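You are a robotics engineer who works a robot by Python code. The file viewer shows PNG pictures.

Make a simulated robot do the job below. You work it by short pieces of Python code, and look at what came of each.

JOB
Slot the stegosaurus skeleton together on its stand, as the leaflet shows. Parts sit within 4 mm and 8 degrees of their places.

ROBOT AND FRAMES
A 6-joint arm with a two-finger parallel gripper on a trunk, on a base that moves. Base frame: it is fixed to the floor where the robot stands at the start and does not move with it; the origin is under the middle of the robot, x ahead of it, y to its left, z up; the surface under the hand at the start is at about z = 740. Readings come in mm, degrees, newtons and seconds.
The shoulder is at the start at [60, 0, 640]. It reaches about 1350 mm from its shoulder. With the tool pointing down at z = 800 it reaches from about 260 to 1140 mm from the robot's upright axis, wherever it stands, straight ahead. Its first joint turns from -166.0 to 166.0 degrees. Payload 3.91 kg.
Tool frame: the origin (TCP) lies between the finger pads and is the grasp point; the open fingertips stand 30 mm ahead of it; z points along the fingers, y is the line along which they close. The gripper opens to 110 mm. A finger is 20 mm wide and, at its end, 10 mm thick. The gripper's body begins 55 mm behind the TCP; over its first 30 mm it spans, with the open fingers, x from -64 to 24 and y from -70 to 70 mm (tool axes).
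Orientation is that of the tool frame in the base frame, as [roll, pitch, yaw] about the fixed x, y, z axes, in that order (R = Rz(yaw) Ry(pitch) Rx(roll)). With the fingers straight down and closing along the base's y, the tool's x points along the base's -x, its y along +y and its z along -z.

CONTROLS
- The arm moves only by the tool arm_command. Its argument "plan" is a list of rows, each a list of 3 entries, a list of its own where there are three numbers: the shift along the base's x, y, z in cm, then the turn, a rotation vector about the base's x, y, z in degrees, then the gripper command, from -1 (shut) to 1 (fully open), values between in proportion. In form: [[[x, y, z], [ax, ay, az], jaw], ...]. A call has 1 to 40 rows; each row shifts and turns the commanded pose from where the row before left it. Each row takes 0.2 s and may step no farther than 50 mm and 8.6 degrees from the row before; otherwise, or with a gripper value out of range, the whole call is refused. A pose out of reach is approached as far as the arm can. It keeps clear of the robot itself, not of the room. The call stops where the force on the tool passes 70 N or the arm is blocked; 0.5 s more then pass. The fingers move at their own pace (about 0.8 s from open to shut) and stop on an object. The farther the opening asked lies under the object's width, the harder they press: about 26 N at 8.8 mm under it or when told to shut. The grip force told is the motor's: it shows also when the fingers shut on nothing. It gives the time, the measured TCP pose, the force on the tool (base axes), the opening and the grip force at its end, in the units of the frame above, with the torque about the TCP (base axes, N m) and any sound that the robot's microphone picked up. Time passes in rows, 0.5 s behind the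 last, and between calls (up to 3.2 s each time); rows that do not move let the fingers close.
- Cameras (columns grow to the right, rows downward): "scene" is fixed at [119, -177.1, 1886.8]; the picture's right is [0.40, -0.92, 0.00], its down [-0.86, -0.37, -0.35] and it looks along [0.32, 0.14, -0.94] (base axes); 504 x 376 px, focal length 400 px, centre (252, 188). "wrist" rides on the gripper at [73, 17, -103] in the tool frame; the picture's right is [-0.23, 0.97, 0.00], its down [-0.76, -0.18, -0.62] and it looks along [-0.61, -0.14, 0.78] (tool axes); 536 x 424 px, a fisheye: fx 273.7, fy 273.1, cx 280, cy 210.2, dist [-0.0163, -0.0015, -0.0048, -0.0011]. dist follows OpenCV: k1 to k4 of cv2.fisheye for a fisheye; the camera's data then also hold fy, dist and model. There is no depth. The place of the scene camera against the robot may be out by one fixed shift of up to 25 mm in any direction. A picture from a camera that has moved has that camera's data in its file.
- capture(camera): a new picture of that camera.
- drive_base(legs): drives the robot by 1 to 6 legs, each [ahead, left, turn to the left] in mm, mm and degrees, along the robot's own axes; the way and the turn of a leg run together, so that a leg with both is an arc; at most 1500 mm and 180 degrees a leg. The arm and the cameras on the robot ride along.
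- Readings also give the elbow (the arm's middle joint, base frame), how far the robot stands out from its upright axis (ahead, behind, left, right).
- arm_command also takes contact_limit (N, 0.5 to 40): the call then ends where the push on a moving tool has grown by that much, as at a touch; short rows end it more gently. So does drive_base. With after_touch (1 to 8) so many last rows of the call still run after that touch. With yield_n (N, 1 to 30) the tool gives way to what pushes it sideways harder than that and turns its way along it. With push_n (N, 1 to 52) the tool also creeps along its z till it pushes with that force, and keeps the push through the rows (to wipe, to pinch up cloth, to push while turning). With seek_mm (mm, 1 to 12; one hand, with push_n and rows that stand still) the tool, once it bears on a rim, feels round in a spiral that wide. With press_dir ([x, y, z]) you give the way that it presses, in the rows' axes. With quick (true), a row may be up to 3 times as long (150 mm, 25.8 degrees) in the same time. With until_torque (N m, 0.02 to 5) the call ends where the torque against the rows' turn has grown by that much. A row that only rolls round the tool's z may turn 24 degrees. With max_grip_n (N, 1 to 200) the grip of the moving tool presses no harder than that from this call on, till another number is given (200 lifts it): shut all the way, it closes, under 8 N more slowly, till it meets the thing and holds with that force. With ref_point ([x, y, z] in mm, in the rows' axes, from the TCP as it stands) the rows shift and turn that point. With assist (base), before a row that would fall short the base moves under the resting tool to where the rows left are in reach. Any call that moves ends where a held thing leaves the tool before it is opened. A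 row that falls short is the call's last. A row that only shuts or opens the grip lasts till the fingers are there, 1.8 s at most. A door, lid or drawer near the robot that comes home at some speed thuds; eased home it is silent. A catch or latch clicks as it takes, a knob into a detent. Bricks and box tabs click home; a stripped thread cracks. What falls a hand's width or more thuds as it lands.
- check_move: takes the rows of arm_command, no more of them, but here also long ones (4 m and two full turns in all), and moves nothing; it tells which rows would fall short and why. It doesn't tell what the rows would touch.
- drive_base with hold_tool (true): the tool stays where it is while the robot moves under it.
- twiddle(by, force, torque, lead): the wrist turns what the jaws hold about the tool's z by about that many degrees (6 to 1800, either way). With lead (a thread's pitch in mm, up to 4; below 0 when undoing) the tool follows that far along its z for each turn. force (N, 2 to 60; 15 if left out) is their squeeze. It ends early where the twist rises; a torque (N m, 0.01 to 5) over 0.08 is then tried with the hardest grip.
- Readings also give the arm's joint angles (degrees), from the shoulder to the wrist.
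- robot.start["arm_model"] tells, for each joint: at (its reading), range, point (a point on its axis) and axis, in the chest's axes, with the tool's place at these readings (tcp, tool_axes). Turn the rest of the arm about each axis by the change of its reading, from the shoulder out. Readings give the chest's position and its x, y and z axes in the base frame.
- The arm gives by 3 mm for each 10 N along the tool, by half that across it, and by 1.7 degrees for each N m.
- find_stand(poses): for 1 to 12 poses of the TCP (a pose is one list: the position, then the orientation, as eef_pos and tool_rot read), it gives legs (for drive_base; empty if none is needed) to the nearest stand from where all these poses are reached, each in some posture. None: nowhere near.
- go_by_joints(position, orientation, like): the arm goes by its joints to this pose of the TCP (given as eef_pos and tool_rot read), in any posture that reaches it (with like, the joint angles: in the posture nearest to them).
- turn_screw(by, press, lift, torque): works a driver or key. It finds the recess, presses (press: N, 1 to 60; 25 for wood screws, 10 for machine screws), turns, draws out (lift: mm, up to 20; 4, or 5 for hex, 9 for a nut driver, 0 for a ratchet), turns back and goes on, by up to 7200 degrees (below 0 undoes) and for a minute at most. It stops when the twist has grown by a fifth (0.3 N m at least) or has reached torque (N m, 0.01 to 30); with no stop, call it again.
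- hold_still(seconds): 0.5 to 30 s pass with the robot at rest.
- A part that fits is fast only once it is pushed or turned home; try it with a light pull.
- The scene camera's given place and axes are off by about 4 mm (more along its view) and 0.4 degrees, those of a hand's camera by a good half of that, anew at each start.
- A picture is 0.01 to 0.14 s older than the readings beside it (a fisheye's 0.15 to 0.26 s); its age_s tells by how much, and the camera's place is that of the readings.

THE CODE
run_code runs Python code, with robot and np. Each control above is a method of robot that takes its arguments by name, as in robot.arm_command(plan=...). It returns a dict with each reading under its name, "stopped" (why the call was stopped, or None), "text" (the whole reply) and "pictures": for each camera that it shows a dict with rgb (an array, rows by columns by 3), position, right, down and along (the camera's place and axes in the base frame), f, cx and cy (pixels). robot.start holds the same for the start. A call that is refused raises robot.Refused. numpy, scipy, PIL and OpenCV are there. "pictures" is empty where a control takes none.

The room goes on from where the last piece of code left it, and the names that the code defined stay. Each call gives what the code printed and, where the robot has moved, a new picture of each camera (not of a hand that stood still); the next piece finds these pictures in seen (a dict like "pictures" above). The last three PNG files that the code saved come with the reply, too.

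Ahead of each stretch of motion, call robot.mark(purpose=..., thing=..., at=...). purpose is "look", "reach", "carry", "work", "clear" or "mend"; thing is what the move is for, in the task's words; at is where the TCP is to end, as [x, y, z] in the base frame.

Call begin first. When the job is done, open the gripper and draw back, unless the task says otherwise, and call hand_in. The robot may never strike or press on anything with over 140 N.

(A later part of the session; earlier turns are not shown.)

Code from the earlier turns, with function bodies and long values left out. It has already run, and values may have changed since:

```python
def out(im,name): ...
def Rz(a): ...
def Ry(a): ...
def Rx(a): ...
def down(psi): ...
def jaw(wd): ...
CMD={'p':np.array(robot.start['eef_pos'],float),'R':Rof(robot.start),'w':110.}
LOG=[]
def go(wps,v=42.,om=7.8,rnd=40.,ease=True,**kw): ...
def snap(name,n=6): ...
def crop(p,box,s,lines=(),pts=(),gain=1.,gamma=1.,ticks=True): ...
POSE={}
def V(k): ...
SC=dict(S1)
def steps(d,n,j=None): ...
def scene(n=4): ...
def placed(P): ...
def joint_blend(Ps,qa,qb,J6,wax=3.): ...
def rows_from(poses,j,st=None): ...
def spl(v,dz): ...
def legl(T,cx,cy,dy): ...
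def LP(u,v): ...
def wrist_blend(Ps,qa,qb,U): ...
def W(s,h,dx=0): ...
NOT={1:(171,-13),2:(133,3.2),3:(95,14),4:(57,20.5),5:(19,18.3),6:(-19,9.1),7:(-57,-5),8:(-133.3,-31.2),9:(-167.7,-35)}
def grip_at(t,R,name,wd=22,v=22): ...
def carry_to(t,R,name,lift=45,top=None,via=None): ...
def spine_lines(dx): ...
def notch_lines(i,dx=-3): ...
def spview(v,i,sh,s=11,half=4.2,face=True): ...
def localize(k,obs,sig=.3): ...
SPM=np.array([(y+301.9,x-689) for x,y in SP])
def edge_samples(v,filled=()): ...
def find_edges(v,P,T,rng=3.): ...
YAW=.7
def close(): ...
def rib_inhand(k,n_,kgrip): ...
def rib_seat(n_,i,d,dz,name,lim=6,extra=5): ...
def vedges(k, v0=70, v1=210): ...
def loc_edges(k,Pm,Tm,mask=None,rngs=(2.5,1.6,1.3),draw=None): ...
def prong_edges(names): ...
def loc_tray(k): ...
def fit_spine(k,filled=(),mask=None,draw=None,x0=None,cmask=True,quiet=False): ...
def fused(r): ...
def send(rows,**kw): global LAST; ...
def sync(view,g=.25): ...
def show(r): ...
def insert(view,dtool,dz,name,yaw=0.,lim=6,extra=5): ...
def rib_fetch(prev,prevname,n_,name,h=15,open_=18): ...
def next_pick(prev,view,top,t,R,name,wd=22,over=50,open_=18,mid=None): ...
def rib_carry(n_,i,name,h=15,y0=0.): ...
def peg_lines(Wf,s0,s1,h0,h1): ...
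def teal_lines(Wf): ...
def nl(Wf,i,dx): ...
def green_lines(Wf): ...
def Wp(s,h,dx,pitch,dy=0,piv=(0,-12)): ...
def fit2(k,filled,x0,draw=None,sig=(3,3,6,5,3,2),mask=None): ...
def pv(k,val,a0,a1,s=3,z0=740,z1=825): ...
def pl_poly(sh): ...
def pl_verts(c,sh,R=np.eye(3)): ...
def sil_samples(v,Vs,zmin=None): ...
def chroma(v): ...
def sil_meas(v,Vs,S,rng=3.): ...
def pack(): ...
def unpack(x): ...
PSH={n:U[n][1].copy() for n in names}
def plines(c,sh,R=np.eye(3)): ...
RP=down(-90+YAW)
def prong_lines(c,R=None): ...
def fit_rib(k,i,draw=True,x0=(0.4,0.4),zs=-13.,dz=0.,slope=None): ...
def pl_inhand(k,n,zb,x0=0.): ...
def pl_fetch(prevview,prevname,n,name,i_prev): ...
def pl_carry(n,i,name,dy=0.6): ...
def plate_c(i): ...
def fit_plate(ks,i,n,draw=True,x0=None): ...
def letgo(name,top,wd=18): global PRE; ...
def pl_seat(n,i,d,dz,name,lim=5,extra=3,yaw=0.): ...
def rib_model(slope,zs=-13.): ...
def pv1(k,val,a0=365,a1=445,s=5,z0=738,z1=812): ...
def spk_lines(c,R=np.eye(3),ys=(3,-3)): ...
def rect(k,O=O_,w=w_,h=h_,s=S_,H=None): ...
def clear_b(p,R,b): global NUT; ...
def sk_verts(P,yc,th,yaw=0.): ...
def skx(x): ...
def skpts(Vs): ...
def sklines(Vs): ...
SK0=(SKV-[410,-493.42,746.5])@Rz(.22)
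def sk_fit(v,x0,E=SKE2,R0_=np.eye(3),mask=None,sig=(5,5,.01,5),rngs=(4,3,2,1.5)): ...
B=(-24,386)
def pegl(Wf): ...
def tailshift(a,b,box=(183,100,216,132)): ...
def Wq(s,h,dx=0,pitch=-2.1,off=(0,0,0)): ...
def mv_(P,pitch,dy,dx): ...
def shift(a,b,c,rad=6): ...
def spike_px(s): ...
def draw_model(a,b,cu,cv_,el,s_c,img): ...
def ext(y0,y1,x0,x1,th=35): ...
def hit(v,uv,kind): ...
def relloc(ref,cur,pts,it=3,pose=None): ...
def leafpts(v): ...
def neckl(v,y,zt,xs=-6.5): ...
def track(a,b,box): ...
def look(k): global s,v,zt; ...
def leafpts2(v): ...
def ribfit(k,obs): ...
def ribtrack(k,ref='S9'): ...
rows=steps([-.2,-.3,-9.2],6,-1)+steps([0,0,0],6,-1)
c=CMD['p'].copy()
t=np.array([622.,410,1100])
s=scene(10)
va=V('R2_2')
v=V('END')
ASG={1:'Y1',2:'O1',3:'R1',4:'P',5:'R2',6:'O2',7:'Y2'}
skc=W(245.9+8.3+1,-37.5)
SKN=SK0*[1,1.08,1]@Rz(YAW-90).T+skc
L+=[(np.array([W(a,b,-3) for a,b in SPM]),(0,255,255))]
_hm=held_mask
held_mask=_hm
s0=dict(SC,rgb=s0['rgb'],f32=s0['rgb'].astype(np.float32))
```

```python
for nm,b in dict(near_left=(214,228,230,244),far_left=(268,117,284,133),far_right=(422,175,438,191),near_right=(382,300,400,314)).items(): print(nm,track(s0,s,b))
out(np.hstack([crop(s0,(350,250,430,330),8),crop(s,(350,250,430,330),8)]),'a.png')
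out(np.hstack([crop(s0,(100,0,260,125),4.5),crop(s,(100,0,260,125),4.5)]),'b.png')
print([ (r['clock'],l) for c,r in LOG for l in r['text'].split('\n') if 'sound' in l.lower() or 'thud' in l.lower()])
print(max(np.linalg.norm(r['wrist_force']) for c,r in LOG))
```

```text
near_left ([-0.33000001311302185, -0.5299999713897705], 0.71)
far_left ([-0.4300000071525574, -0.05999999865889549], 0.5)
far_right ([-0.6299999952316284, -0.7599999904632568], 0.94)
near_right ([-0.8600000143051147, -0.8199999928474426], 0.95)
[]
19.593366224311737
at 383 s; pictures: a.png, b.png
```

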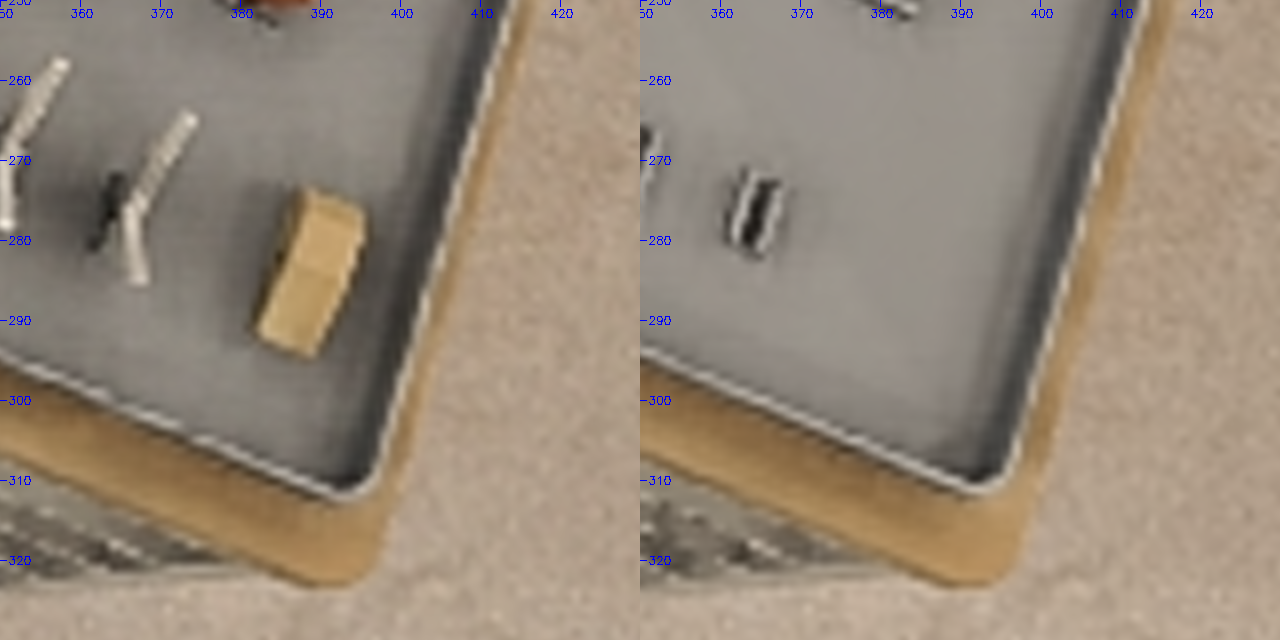

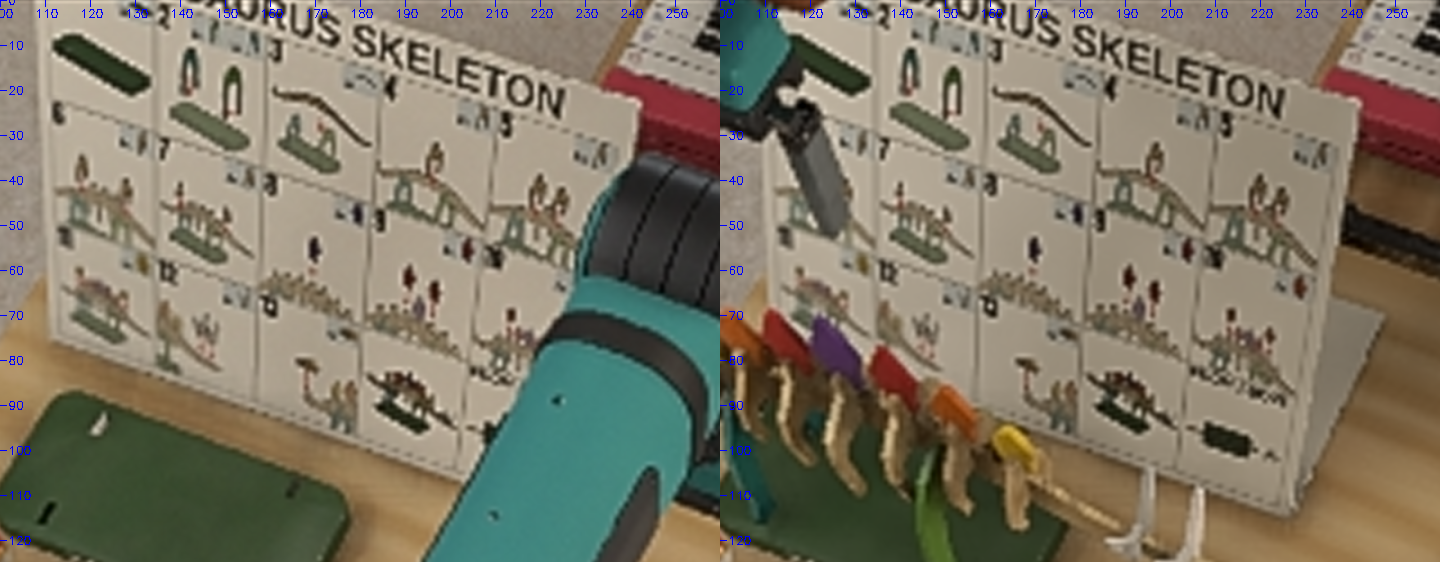

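Request:
hand_in()

```text
Handed in.
```

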